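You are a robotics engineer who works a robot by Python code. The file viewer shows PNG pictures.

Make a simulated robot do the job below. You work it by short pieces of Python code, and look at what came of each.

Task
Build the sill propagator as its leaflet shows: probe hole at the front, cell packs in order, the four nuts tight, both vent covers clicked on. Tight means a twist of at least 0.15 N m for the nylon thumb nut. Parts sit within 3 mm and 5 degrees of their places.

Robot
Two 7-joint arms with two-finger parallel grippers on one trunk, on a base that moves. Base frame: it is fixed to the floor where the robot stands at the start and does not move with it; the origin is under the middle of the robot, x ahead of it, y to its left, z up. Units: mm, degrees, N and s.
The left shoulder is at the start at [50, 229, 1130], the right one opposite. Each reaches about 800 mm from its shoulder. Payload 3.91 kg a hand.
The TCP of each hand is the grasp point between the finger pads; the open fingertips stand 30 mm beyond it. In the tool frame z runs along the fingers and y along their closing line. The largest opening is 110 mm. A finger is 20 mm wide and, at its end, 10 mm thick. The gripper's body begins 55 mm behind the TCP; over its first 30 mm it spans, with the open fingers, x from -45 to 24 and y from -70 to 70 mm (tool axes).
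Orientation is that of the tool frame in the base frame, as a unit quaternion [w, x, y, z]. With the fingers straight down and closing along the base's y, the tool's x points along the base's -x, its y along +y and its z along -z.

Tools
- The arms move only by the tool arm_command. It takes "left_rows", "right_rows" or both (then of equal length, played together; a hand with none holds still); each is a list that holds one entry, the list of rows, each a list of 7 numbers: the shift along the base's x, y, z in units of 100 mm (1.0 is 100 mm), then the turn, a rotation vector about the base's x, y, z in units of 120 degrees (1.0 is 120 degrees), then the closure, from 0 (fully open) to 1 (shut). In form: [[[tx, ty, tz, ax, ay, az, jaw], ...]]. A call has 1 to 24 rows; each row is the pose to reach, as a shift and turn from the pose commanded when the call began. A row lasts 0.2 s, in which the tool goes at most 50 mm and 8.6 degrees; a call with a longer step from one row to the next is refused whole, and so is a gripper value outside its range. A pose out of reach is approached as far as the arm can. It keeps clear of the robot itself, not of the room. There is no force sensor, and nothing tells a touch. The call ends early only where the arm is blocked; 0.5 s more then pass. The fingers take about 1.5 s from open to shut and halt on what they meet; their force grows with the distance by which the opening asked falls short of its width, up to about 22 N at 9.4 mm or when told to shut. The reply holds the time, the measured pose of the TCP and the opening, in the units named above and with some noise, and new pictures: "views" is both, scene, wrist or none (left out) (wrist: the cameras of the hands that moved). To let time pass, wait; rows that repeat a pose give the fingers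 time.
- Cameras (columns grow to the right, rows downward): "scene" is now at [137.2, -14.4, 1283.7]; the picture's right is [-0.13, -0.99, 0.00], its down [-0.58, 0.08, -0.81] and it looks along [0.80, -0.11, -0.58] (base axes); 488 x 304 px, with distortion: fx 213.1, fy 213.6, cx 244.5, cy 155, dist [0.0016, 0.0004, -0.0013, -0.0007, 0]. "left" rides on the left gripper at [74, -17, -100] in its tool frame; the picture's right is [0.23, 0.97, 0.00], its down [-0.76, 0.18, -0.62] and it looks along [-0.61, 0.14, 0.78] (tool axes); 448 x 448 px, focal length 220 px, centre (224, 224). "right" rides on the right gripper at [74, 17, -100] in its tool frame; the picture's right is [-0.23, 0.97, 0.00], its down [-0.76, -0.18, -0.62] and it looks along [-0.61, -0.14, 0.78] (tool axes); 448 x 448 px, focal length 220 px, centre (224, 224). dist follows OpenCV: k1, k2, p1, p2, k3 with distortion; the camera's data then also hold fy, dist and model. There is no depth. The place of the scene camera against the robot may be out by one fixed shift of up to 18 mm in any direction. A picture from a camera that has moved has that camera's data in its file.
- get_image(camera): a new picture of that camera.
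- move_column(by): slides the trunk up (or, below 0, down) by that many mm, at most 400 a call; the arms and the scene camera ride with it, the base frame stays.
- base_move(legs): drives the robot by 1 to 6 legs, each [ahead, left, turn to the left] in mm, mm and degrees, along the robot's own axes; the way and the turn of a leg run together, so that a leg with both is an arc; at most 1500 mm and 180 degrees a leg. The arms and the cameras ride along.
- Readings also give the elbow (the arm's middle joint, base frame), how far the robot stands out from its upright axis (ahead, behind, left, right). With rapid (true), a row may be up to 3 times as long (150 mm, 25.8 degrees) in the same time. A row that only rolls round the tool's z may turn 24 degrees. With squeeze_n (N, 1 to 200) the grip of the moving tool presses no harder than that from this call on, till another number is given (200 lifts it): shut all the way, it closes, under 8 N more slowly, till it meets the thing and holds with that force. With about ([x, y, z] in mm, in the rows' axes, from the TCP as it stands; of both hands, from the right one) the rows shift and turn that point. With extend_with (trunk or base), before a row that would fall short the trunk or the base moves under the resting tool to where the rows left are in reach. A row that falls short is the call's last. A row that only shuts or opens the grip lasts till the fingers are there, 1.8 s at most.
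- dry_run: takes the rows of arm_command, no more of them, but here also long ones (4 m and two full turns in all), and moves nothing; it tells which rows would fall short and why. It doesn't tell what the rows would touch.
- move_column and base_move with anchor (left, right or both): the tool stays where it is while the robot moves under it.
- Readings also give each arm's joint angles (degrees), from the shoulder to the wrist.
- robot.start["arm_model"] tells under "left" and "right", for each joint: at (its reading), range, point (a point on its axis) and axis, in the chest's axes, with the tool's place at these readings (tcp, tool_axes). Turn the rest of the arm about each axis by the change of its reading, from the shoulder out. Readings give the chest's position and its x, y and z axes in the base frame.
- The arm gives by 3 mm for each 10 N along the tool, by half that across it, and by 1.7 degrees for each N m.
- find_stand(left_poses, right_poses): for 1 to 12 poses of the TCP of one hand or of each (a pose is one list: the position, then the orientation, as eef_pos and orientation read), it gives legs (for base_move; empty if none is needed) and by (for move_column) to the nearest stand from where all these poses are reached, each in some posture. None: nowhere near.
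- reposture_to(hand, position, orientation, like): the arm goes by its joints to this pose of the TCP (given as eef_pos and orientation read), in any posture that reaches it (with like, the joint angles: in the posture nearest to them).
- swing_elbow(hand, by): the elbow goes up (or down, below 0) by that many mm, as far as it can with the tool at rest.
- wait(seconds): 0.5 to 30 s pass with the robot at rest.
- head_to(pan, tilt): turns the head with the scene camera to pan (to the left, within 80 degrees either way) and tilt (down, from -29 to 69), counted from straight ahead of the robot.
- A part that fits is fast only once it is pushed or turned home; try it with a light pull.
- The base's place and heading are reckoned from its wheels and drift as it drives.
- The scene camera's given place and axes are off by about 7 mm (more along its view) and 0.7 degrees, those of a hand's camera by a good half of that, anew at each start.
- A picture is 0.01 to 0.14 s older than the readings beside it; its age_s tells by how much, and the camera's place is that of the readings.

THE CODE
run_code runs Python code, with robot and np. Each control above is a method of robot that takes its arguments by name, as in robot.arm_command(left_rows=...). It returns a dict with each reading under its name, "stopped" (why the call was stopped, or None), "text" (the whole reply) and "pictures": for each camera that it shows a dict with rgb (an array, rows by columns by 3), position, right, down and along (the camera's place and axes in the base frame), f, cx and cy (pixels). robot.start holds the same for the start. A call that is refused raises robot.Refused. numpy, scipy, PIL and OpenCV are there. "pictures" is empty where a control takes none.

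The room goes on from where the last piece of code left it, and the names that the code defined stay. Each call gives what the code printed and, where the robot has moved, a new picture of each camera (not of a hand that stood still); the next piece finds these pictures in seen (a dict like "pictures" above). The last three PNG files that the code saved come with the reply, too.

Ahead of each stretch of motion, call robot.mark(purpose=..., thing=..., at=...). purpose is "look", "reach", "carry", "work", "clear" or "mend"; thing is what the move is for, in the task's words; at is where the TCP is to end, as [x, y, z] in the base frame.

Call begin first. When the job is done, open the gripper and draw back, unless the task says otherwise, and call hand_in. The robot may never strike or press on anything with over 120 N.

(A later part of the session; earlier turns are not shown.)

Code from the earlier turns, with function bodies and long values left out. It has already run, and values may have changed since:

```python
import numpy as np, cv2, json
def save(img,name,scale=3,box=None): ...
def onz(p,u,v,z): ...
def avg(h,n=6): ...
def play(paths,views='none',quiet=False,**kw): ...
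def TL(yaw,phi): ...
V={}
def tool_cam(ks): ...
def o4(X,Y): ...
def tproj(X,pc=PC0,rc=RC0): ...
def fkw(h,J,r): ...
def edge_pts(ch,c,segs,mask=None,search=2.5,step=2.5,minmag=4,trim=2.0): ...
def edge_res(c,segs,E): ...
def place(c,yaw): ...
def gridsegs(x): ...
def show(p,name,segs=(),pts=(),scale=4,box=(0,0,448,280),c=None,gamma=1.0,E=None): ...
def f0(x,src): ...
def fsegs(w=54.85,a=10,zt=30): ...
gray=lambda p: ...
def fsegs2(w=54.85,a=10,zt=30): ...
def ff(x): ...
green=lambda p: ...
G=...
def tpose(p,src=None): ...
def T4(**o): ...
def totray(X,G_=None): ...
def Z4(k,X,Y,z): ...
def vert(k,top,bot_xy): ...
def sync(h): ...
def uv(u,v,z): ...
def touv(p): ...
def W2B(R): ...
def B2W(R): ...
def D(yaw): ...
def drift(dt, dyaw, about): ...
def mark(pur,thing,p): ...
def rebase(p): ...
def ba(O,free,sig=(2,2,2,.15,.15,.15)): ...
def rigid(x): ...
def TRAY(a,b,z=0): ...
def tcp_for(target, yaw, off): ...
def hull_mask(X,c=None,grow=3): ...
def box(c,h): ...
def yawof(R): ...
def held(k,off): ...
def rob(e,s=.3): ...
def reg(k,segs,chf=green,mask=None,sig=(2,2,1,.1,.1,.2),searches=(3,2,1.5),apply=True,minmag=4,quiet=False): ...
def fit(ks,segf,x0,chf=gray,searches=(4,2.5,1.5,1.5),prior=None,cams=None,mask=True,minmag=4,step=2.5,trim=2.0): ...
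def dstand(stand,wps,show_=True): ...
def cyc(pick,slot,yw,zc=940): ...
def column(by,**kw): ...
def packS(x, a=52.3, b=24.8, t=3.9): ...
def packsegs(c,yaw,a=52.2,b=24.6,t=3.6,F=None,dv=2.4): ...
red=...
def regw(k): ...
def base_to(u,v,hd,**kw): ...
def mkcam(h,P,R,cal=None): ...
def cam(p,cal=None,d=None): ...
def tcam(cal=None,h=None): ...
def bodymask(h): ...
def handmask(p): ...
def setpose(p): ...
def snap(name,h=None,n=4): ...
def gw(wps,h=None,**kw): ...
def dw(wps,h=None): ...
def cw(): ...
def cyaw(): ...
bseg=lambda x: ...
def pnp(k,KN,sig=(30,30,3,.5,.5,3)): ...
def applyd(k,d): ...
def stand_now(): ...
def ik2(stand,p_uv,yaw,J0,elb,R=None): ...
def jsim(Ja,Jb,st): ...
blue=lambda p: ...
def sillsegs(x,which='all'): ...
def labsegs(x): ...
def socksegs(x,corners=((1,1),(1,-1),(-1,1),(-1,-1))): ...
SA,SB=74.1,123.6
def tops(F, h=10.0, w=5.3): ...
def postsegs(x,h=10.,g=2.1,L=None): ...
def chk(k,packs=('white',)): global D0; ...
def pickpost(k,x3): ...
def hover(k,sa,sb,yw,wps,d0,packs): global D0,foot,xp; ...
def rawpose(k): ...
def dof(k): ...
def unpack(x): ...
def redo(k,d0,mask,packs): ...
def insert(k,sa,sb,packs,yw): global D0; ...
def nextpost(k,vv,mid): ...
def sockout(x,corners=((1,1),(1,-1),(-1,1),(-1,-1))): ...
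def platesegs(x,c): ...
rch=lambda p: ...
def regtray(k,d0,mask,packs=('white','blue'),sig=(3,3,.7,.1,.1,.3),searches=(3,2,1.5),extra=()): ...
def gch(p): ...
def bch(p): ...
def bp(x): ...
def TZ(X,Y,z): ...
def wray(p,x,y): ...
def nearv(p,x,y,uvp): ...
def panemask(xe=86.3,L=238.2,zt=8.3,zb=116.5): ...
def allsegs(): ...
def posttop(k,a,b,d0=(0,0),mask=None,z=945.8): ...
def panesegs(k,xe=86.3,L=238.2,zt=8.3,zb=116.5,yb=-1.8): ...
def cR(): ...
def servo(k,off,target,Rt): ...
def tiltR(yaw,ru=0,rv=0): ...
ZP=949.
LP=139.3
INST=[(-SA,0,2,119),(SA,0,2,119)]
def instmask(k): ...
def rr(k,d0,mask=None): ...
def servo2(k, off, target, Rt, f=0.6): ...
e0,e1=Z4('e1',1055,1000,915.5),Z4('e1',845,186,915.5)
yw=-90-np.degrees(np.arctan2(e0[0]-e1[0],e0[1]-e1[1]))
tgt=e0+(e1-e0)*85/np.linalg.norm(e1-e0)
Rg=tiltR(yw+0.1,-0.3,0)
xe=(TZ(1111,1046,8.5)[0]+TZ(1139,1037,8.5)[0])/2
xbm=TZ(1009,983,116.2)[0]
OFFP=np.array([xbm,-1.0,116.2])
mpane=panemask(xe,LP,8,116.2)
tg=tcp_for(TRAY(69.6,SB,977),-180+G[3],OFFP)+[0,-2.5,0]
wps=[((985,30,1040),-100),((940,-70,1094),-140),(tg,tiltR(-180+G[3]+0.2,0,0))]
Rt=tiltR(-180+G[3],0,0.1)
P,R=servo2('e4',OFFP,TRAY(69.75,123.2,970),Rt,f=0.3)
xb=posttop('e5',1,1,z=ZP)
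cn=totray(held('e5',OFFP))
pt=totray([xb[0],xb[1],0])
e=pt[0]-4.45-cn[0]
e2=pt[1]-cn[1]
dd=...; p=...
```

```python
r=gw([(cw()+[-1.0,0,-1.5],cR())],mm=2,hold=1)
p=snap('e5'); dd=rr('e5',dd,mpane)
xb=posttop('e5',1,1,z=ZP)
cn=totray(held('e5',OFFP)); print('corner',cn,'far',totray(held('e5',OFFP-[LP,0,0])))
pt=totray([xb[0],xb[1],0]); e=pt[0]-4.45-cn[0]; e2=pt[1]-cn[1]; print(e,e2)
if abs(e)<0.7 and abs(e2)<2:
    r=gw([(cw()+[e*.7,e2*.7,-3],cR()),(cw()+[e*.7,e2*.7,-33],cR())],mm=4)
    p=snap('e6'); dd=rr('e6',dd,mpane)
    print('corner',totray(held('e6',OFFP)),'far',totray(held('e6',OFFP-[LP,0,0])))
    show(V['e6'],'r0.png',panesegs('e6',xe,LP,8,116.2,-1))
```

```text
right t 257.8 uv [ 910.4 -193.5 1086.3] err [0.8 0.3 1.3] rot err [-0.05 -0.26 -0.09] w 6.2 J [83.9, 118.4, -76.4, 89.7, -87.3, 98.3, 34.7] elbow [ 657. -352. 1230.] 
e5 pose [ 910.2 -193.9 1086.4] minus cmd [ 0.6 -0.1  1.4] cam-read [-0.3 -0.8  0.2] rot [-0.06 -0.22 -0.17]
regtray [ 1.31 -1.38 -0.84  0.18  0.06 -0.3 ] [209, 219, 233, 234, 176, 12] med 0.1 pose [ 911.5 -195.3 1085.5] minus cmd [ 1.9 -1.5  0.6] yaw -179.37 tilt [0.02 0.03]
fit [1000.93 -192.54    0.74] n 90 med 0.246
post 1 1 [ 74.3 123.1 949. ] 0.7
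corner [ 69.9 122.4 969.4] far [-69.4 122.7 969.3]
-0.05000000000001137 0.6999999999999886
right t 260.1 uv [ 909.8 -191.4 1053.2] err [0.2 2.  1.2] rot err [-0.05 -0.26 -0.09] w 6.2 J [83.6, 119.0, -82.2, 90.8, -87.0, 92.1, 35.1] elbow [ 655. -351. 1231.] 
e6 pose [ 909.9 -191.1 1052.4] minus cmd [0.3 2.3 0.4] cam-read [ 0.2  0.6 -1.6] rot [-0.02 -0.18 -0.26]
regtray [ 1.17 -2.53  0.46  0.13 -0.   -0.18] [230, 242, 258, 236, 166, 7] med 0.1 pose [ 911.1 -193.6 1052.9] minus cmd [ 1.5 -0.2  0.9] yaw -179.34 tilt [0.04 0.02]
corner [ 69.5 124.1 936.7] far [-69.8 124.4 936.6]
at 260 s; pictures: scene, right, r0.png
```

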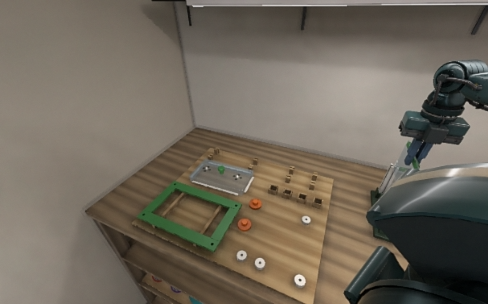

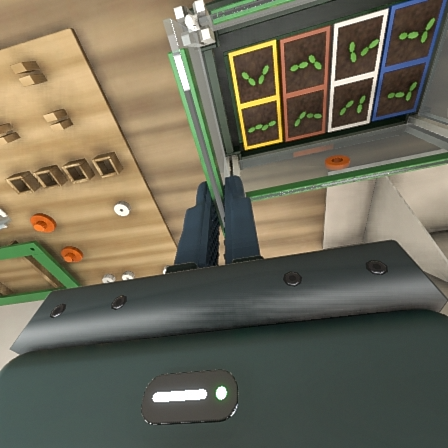

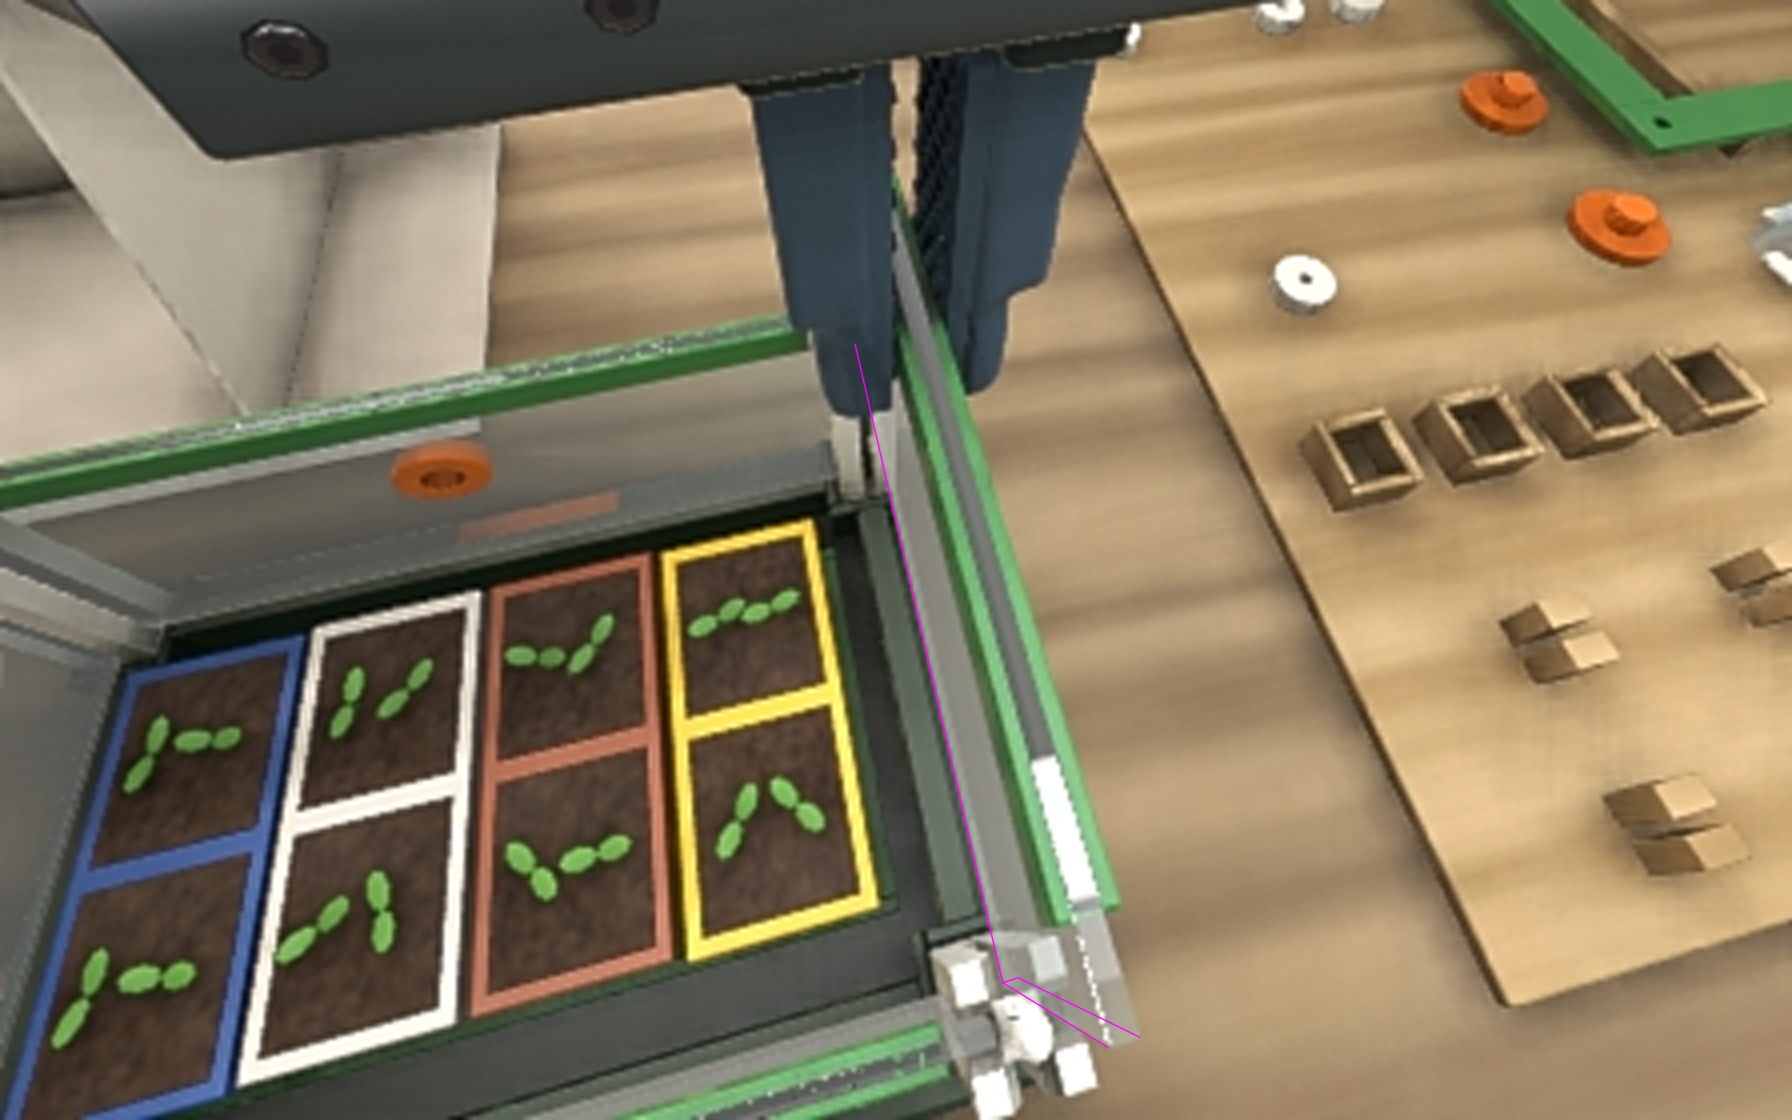

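```python
c0=cw()
r=gw([(c0+[0,-0.4,-89],cR())],mm=12)
r=gw([(c0+[0,-0.4,-99.5],cR())],mm=3)
p=snap('e7'); dd=rr('e7',dd,mpane)
print('corner',totray(held('e7',OFFP)),'far',totray(held('e7',OFFP-[LP,0,0])))
show(V['e7'],'r0.png',panesegs('e7',xe,LP,8,116.2,-1))
s=avg('scene',6); save(s,'s0.png',8,(120,150,280,260))
```

```text
right t 262.4 uv [ 910.  -192.3  963.2] err [0.4 1.4 0.2] rot err [-0.05 -0.26 -0.21] w 6.2 J [83.1, 117.5, -97.5, 90.1, -86.9, 76.4, 35.0] elbow [ 659. -345. 1227.] 
right t 263.6 uv [ 909.2 -192.6  954.3] err [-0.3  1.1  1.8] rot err [-0.04 -0.15 -0.21] w 6.2 J [82.9, 117.0, -99.0, 89.5, -86.7, 74.9, 34.8] elbow [ 663. -345. 1223.] 
e7 pose [ 909.9 -192.6  954.8] minus cmd [0.3 1.2 2.3] cam-read [1.2 0.2 1. ] rot [ 0.07 -0.27 -0.27]
regtray [ 0.73 -1.75  1.3  -0.04  0.04 -0.17] [320, 353, 273, 37, 60, 3] med 0.11 pose [ 910.6 -194.3  956.1] minus cmd [ 1.  -0.5  3.6] yaw -179.34 tilt [ 0.09 -0.06]
corner [ 69.1 123.3 840. ] far [-70.2 123.5 839.8]
at 264 s; pictures: scene, right, r0.png, s0.png
```

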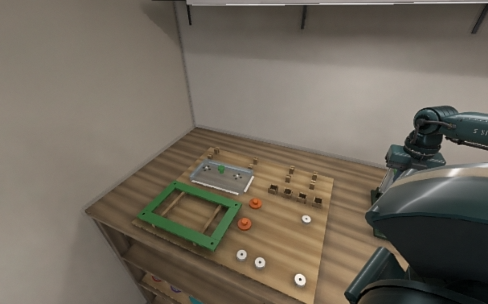

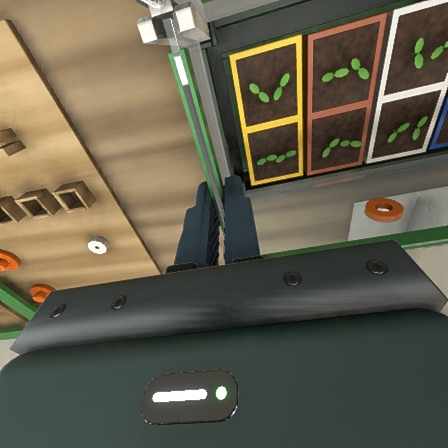

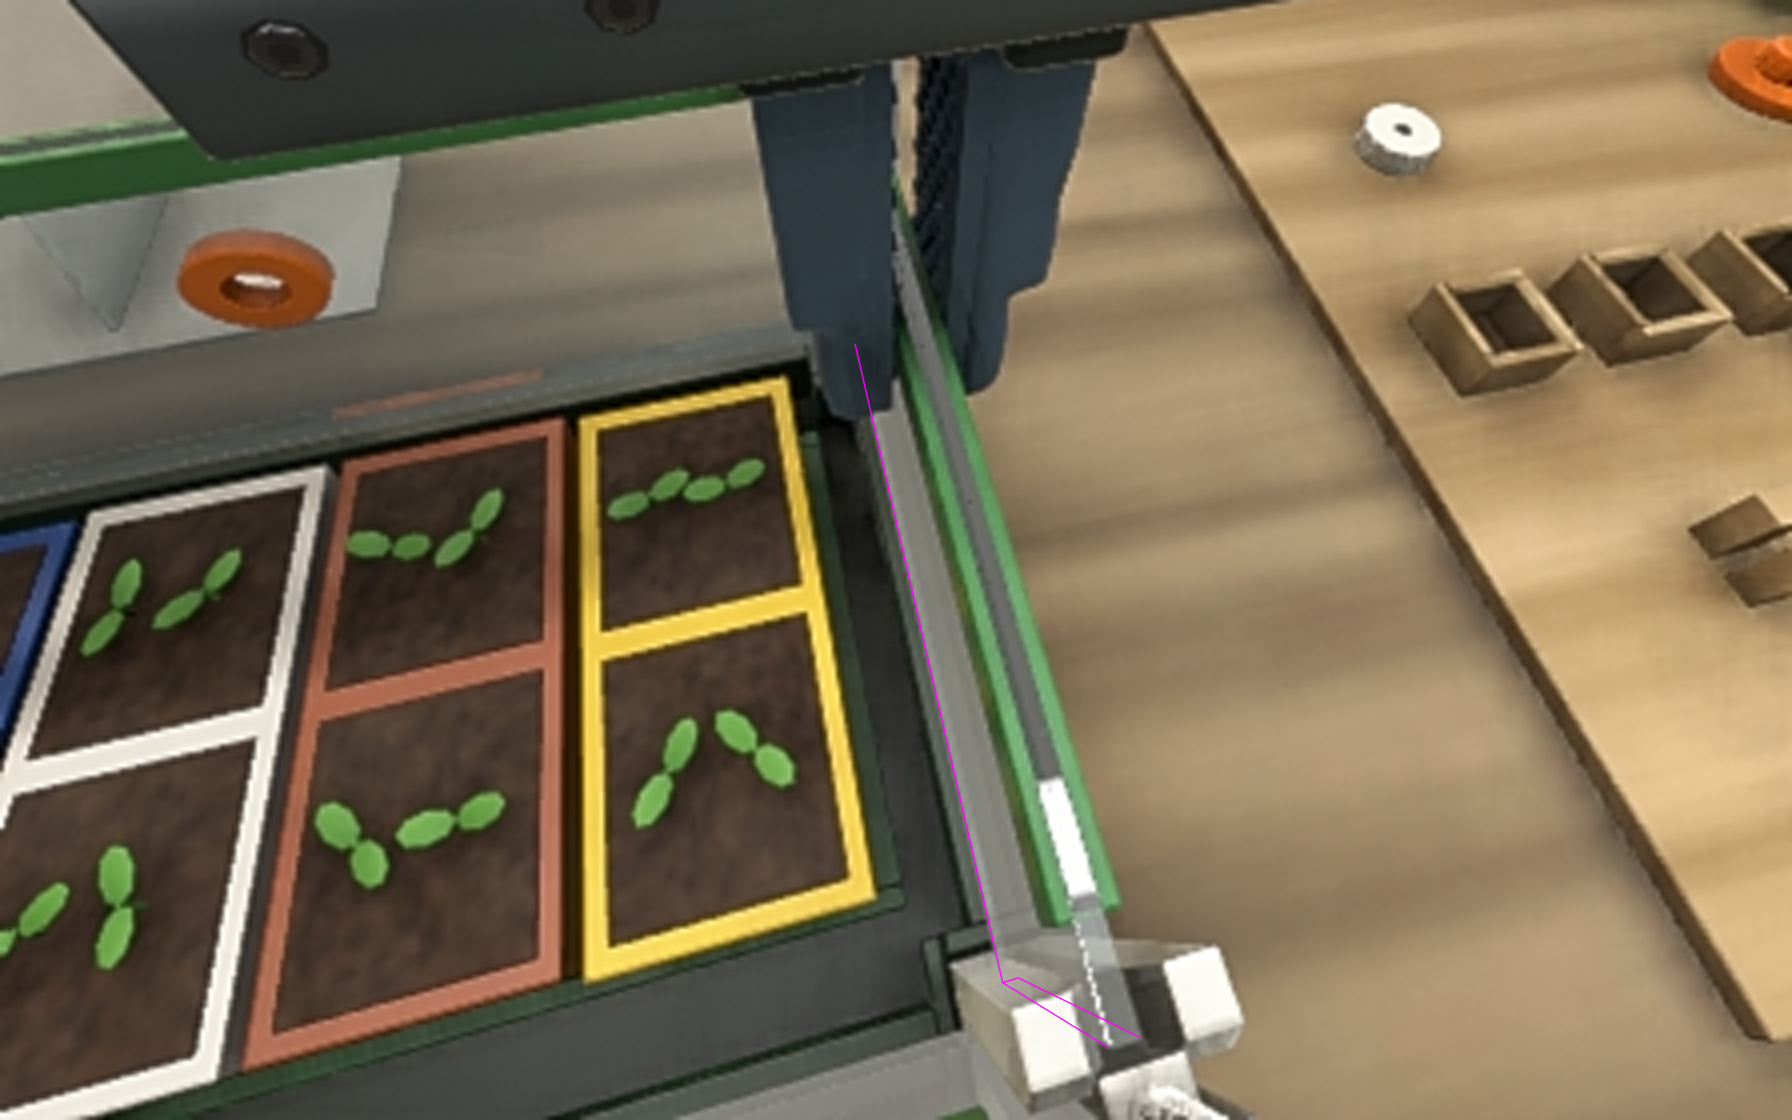

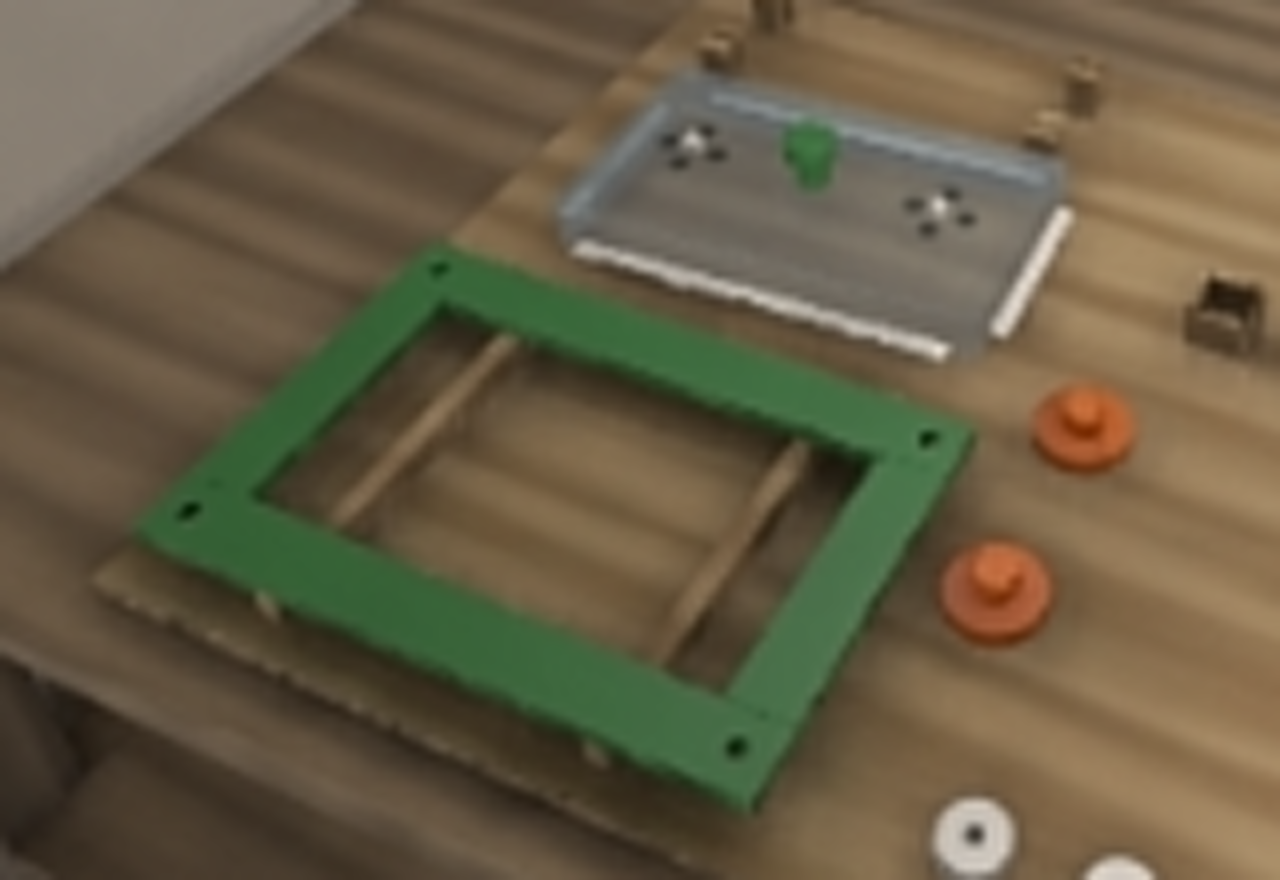

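```python
INST.append((0,SB,69,2))
mark('clear','short pane',cw()+[0,0,60])
r=gw([(cw()+[0,0,2.5],cR(),0.72)],ease=False)
c0=cw()
r=gw([(c0+[0,0,58],cR())],mm=25)
p=snap('e8'); show(p,'r1.png')
mark('reach','frame',(748,366,843))
wps=[((880,-80,1020),-160,0.65),((790,200,1005),-110,0.5),((738,390,985),-90,0.45)]
if dw(wps+[((748,366,880),-90),((748,366,842),-90)]):
    r=gw(wps)
    p=snap('f1'); show(p,'r0.png')
```

```text
right t 264.4 uv [ 909.3 -192.6  954.2] err [-0.2  1.1 -0.8] rot err [-0.16 -0.14 -0.21] w 31.2 J [82.8, 117.0, -98.9, 89.6, -86.7, 74.9, 34.9] elbow [ 664. -343. 1224.] 
right t 265.6 uv [ 909.6 -193.4 1013.4] err [0.1 0.4 0.4] rot err [-0.16 -0.14 -0.21] w 31.2 J [82.1, 118.9, -88.1, 90.9, -86.4, 85.1, 34.9] elbow [ 655. -352. 1226.] 
e8 pose [ 910.2 -193.6 1013. ] minus cmd [ 0.6  0.2 -0. ] cam-read [ 1.1 -0.3 -0.9] rot [-0.   -0.2  -0.26]
every row is in reach
right t 269.4 uv [738.7 392.9 985.4] err [0.7 2.9 0.4] rot err [0.   0.   0.06] w 60.1 J [84.4, 26.0, -85.2, 47.5, -95.2, 88.2, -4.9] elbow [ 693.   92. 1184.] 
f1 pose [738.8 392.4 984.9] minus cmd [ 0.8  2.4 -0.1] cam-read [ 0.1 -1.  -0.9] rot [ 0.03  0.06 -0.07]
at 269 s; pictures: scene, right, r1.png, r0.png
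```

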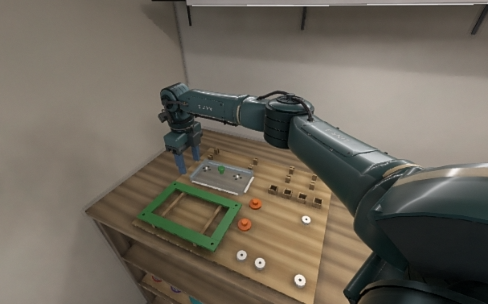

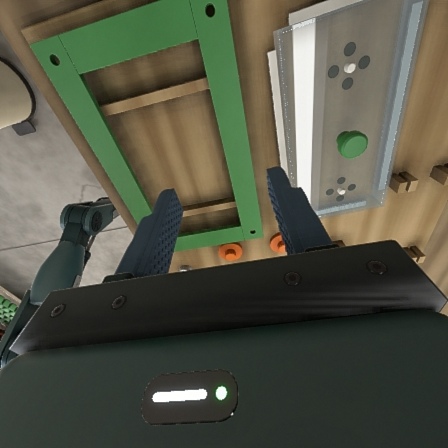

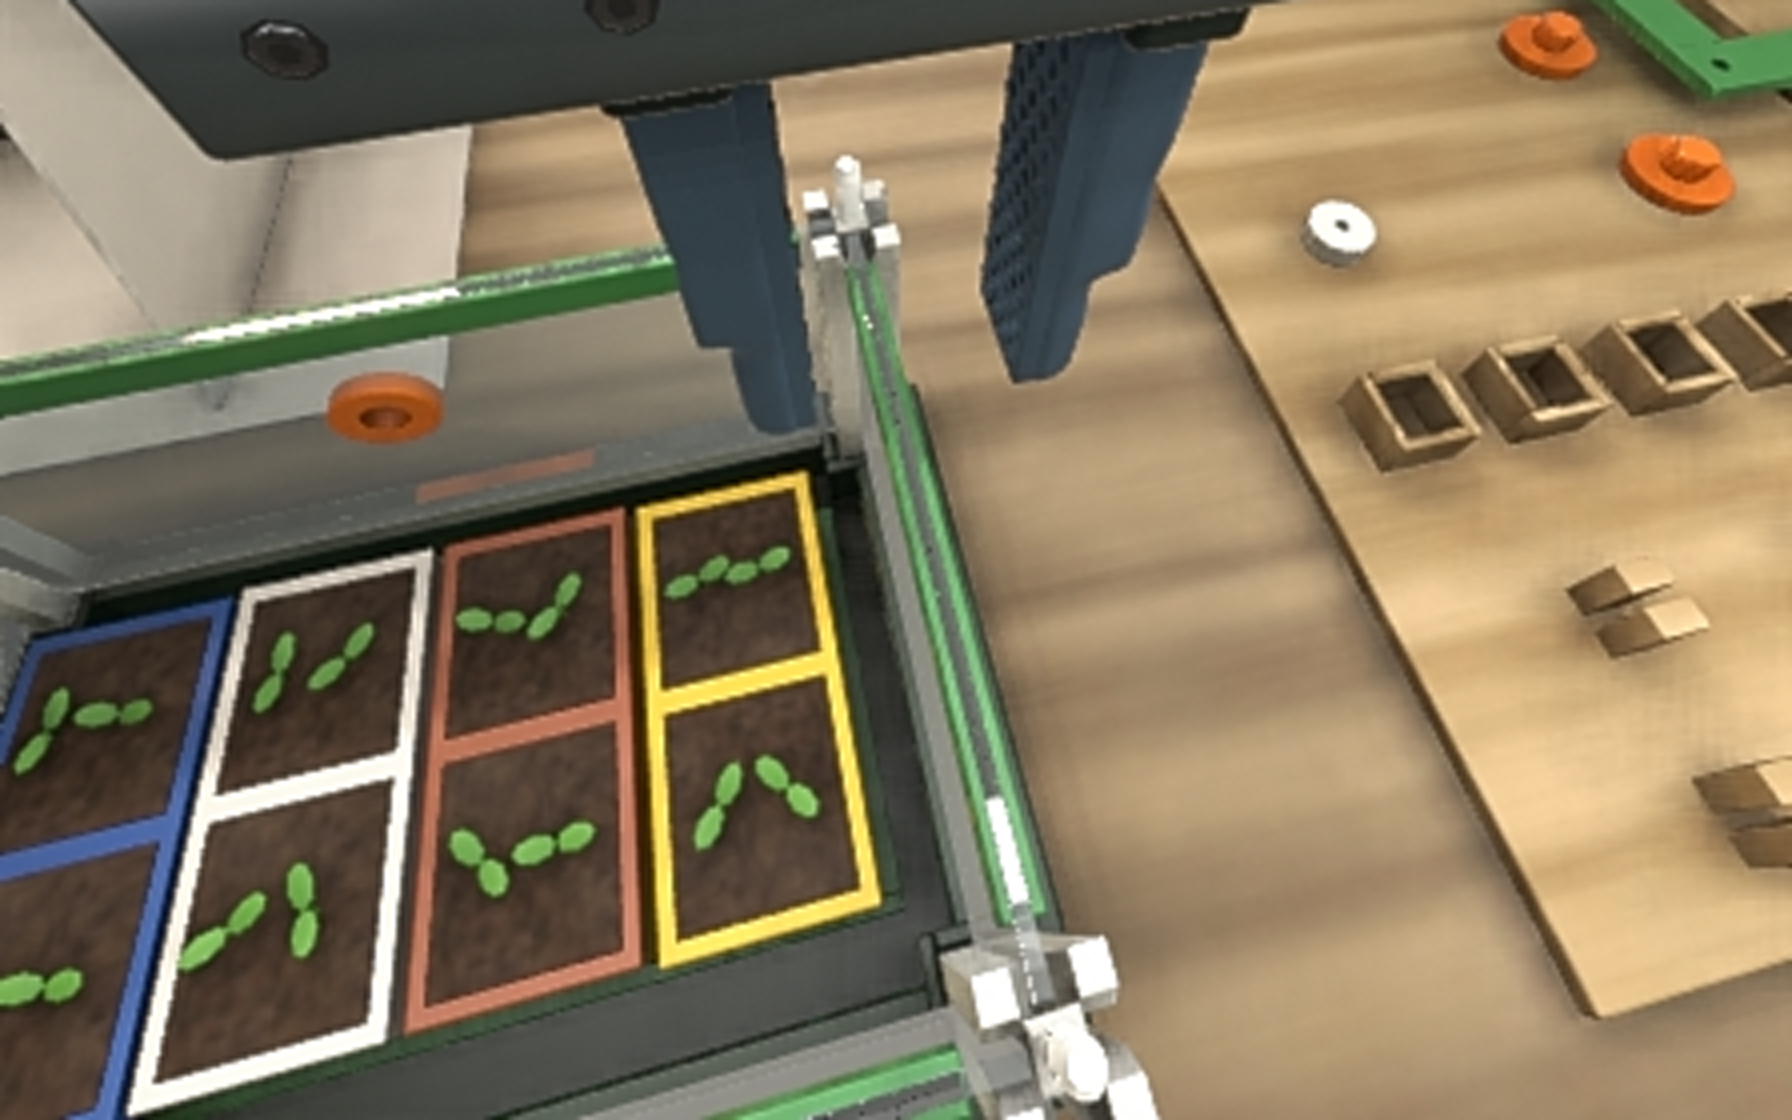

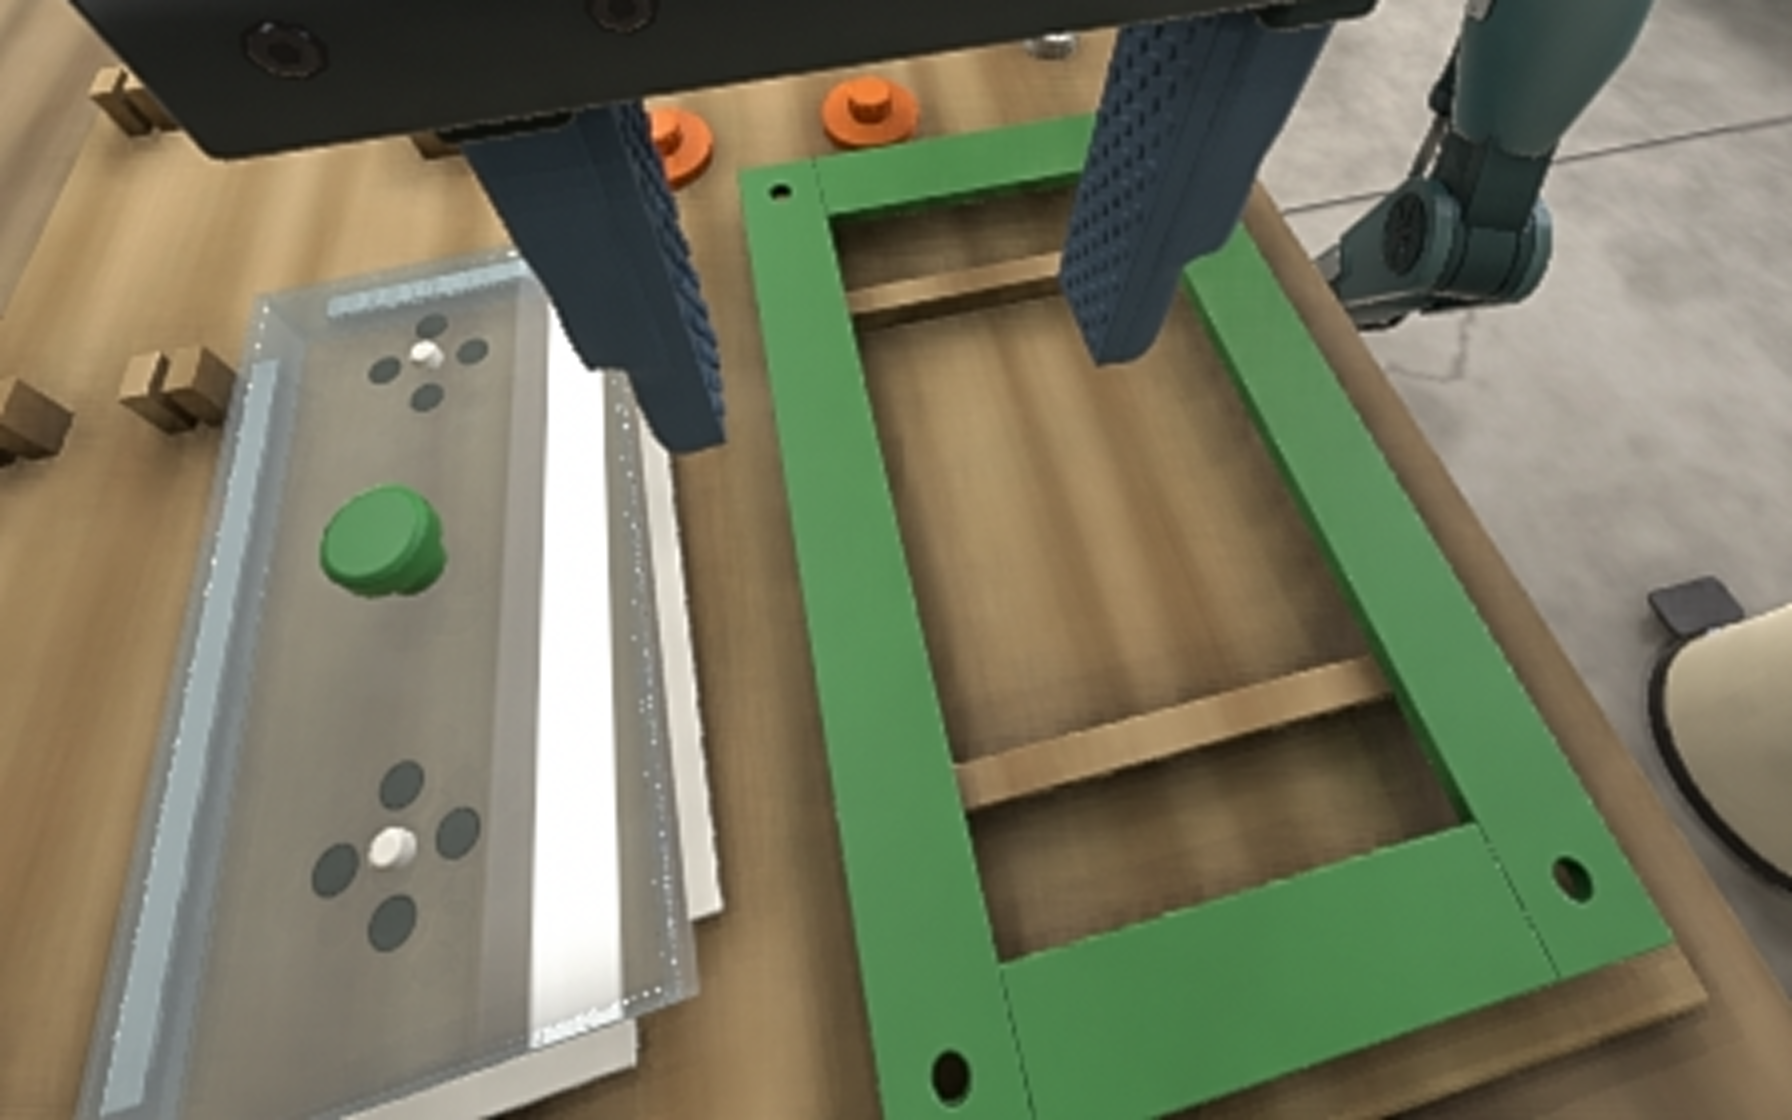

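```python
print([Z4('f1',*a,828) for a in[(951,1077),(1573,878),(780,191),(740,172),(1673,938),(1000,963),(1478,822),(828,215)]])
def circ(F,c,r,n=12,inside=False):
    A=np.linspace(0,2*np.pi,n+1); rr_=r/np.cos(np.pi/n)*0.5+r*0.5
    P_=[F(c[0]+rr_*np.cos(a),c[1]+rr_*np.sin(a),c[2]) for a in A]
    return [(P_[i],P_[i+1],F(*c),1 if inside else -1) for i in range(n)]
def frsegs(F,d,inner_bottom=True):
    A,B,a,b,t=d[:5]; S_=[]
    for s_ in(1,-1):
        S_.append((F(s_*A,-B,0),F(s_*A,B,0),F(0,0,0)))
        S_.append((F(-A,s_*B,0),F(A,s_*B,0),F(0,0,0)))
    S_.append((F(a,-b,0),F(a,b,0),F(A,0,0)))
    S_.append((F(-a,b,0),F(a,b,0),F(0,B,0)))
    S_.append((F(-a,-b,0),F(-a,b,0),F(-A,0,0)))
    S_.append((F(-a,-b,0),F(a,-b,0),F(0,-B,0)))
    return S_
def holec(k,X,Y,rad=7):
    # centroid of a dark hole
    x,y=o4(X,Y); g=green(V[k]); yy,xx=np.mgrid[0:448,0:448]+.5
    m=np.hypot(xx-x,yy-y)<rad; ring=(np.hypot(xx-x,yy-y)<rad+1.5)&~m
    bg=np.median(g[ring]); lo=np.percentile(g[m],8); w=np.clip((bg-g)/(bg-lo)*1.6-0.3,0,1)*m
    return (w*xx).sum()/w.sum(),(w*yy).sum()/w.sum(),w.sum()
c=cam(V['f1'])
HL=[holec('f1',951,1077,9),holec('f1',1573,878,9),holec('f1',780,191,4.5)]; print(HL)
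for z in(826,828,830):
    h=[onz(c,a[0],a[1],z) for a in HL]; print(z,np.round(h,1).tolist(),np.linalg.norm(h[0]-h[1]).round(1),np.linalg.norm(h[0]-h[2]).round(1))
x,E=fit(['f1'],lambda x:frsegs(place([x[0],x[1],828],x[2]),[*x[3:],8]),[677,367,0,88,138,53,103],chf=gch,searches=(5,3,2,1.5))
show(V['f1'],'r0.png',frsegs(place([x[0],x[1],828],x[2]),[*x[3:],8])+sum([circ(place([x[0],x[1],828],x[2]),(a*SA,b*SB,0),4) for a in(1,-1) for b in(1,-1)],[]))
```

```text
[array([750.9, 491.5, 828. ]), array([601. , 491.8, 828. ]), array([750.4, 241.4, 828. ]), array([764.1, 228.3, 828. ]), array([586.6, 506.2, 828. ]), array([735.5, 476.3, 828. ]), array([615.8, 477.2, 828. ]), array([734.6, 257.1, 828. ])]
[(np.float64(210.18738792588167), np.float64(10.66525438627334), np.float64(98.07241379310345)), (np.float64(54.648068112728154), np.float64(60.2295610691429), np.float64(74.9526988051092)), (np.float64(252.8866167646646), np.float64(232.12542393289317), np.float64(14.027023223082336))]
826 [[750.8, 491.7, 826.0], [599.9, 492.2, 826.0], [750.2, 240.0, 826.0]] 150.9 251.8
828 [[750.8, 491.5, 828.0], [601.1, 491.9, 828.0], [750.2, 241.7, 828.0]] 149.7 249.8
830 [[750.9, 491.3, 830.0], [602.3, 491.7, 830.0], [750.3, 243.5, 830.0]] 148.6 247.9
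fit [675.75 367.21  -0.15  89.78 139.59  59.75 109.47] n 418 med 0.056
at 269 s; pictures: r0.png
```

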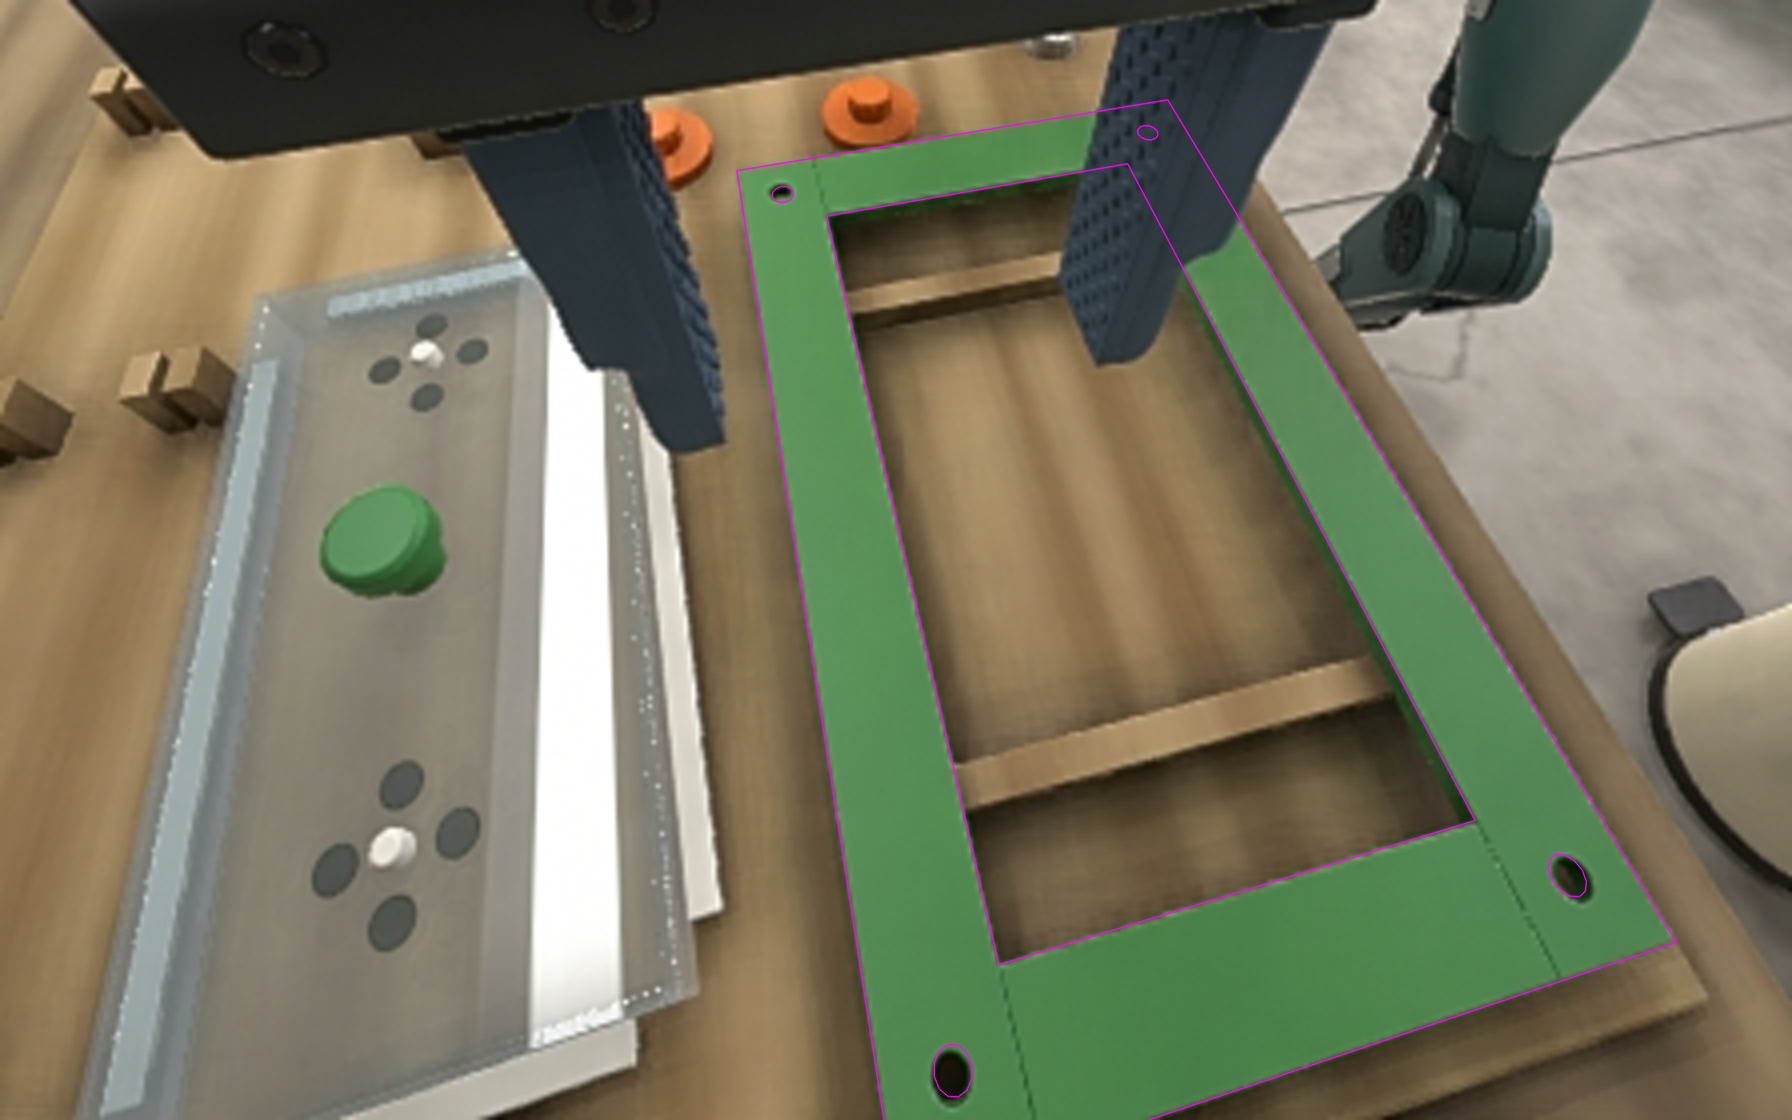

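```python
def FD(w=15): return [SA+w,SB+w,SA-w,SB-w,8]
x,E=fit(['f1'],lambda x:frsegs(place([x[0],x[1],x[3]],x[2]),FD(x[4])),[676.5,368,-0.15,830.5,15],chf=gch,searches=(3,2,1.5))
FRM=x.copy(); F0=place([x[0],x[1],x[3]],x[2])
print([ (onz(cam(V['f1']),a[0],a[1],x[3])-F0(i*SA,j*SB,0)).round(2) for a,(i,j) in zip(HL,[(1,1),(-1,1),(1,-1)])])
print('thickness',[Z4('f1',1468,824,z) for z in(821,822.5,824)],F0(-SA+15,SB-15,0))
ZR=x[3]-8
def railsegs(y,F=None):
    F=F or F0; S_=[]
    for b,w in((y[0],y[2]),(y[1],y[2])):
        for s_ in(1,-1): S_.append((F(-52,b+s_*w,-8),F(57,b+s_*w,-8),F(0,b,-8)))
    return S_
print([Z4('f1',*a,ZR) for a in[(955,765),(966,810),(846,296),(851,316)]])
y,E=fit(['f1'],railsegs,[69,-69,5],chf=red,searches=(4,2,1.5)); RL=y.copy()
show(V['f1'],'r0.png',frsegs(F0,FD(x[4]))+railsegs(RL))
```

```text
fit [676.45 367.92  -0.14 830.07  14.93] n 416 med 0.069
[array([ 0.04, -0.03,  0.  ]), array([-0.3 ,  0.03,  0.  ]), array([ 0.02, -0.61,  0.  ])]
thickness [array([614.6, 477.4, 821. ]), array([615.4, 477.3, 822.5]), array([616.2, 477.2, 824. ])] [617.61040116 476.66462966 830.06530768]
[array([734.7, 437. , 822.1]), array([734.6, 446.9, 822.1]), array([734.5, 290.3, 822.1]), array([734.4, 298.9, 822.1])]
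fit [ 69.   -74.28   4.96] n 38 med 0.055
at 269 s; pictures: r0.png
```

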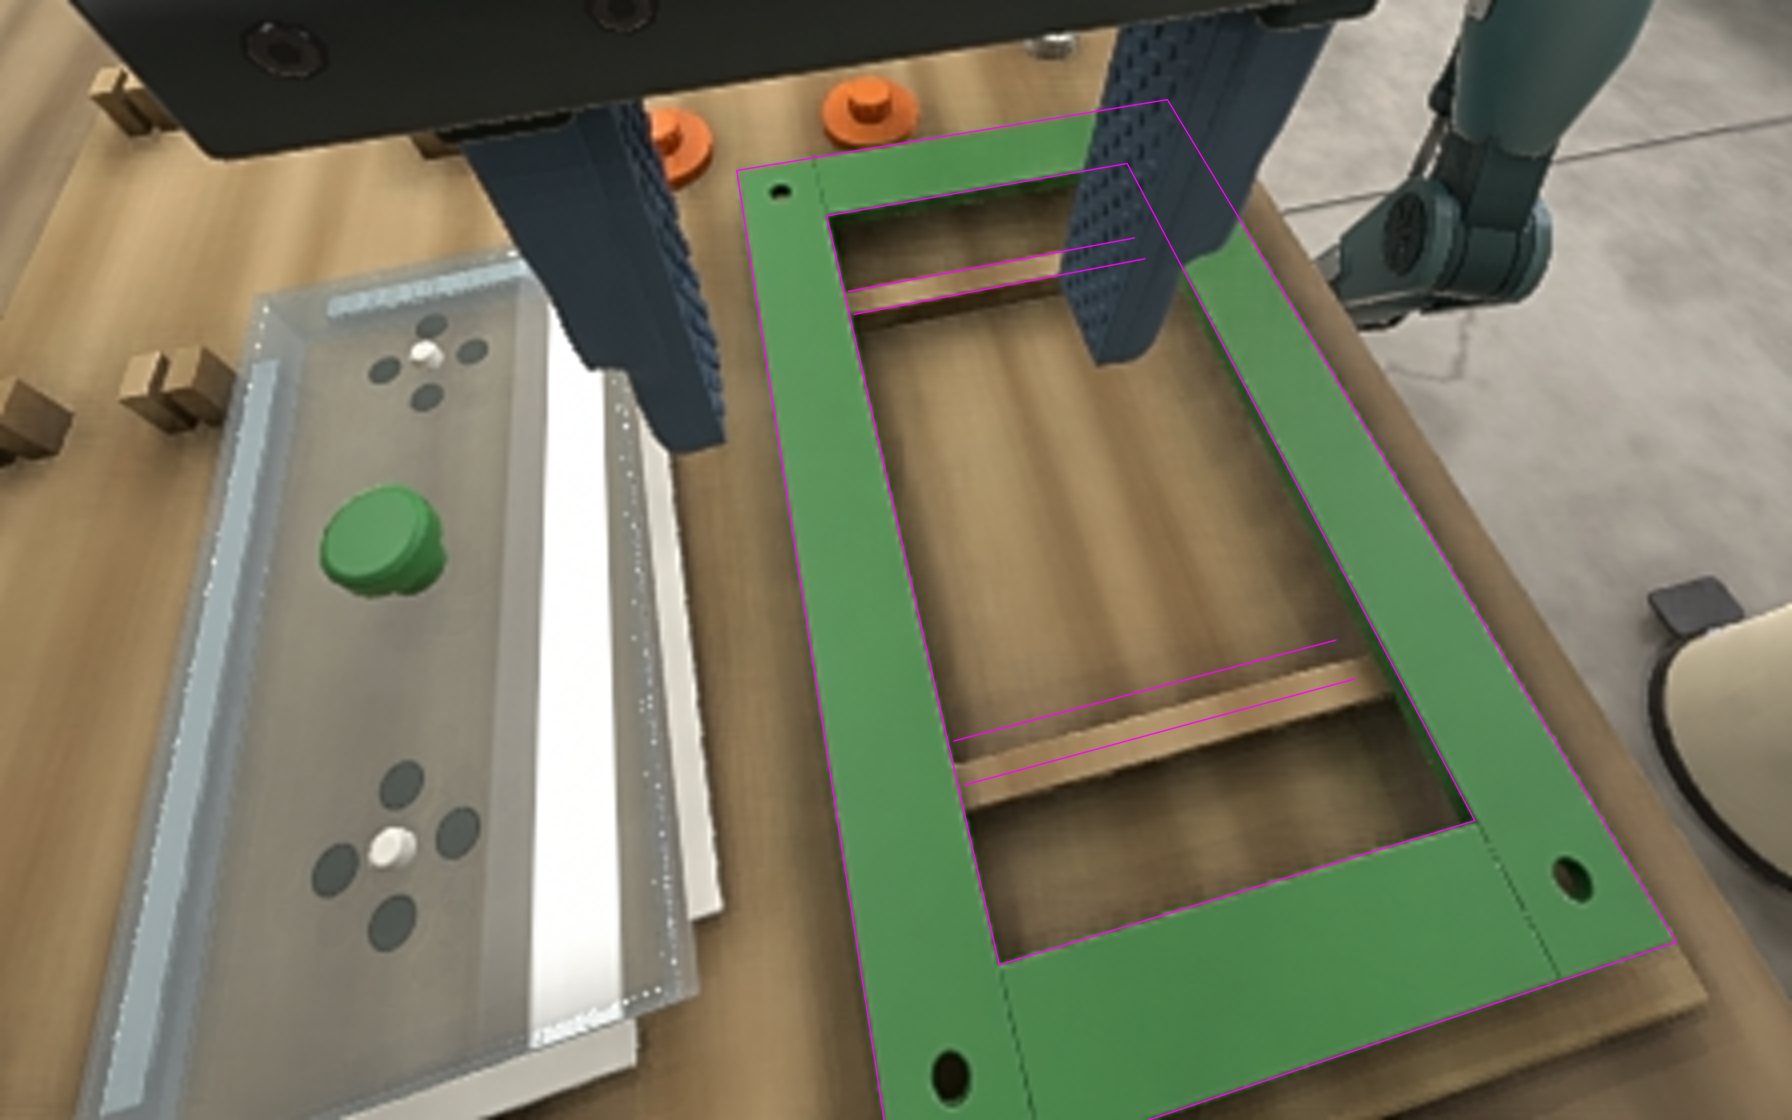

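```python
y,E=fit(['f1'],railsegs,[74,-74.3,5],chf=red,searches=(3,2,1.5)); RL=y.copy()
tgt=F0(SA,0,0); tgt[2]=843; tgt+=[-0.5,-1.5,0]; print(tgt)
r=gw([(tgt+[0,3,50],-90.1),(tgt+[0,0,20],-90.1),(tgt,-90.1)],mm=25)
p=snap('f2'); show(p,'r0.png',frsegs(F0,FD(15))+railsegs(RL))
```

```text
fit [ 74.21 -74.28   4.95] n 117 med 0.056
[750.04894673 366.24473662 843.        ]
right t 271.4 uv [750.1 368.6 841.6] err [ 0.   2.4 -1.4] rot err [0.09 0.08 0.08] w 60.1 J [71.0, 24.7, -87.0, 40.4, -97.5, 73.5, -9.8] elbow [ 683.   87. 1120.] 
f2 pose [749.8 368.2 841.5] minus cmd [-0.3  2.  -1.5] cam-read [-0.6 -0.9 -0.3] rot [0.15 0.06 0.02]
at 271 s; pictures: scene, right, r0.png
```

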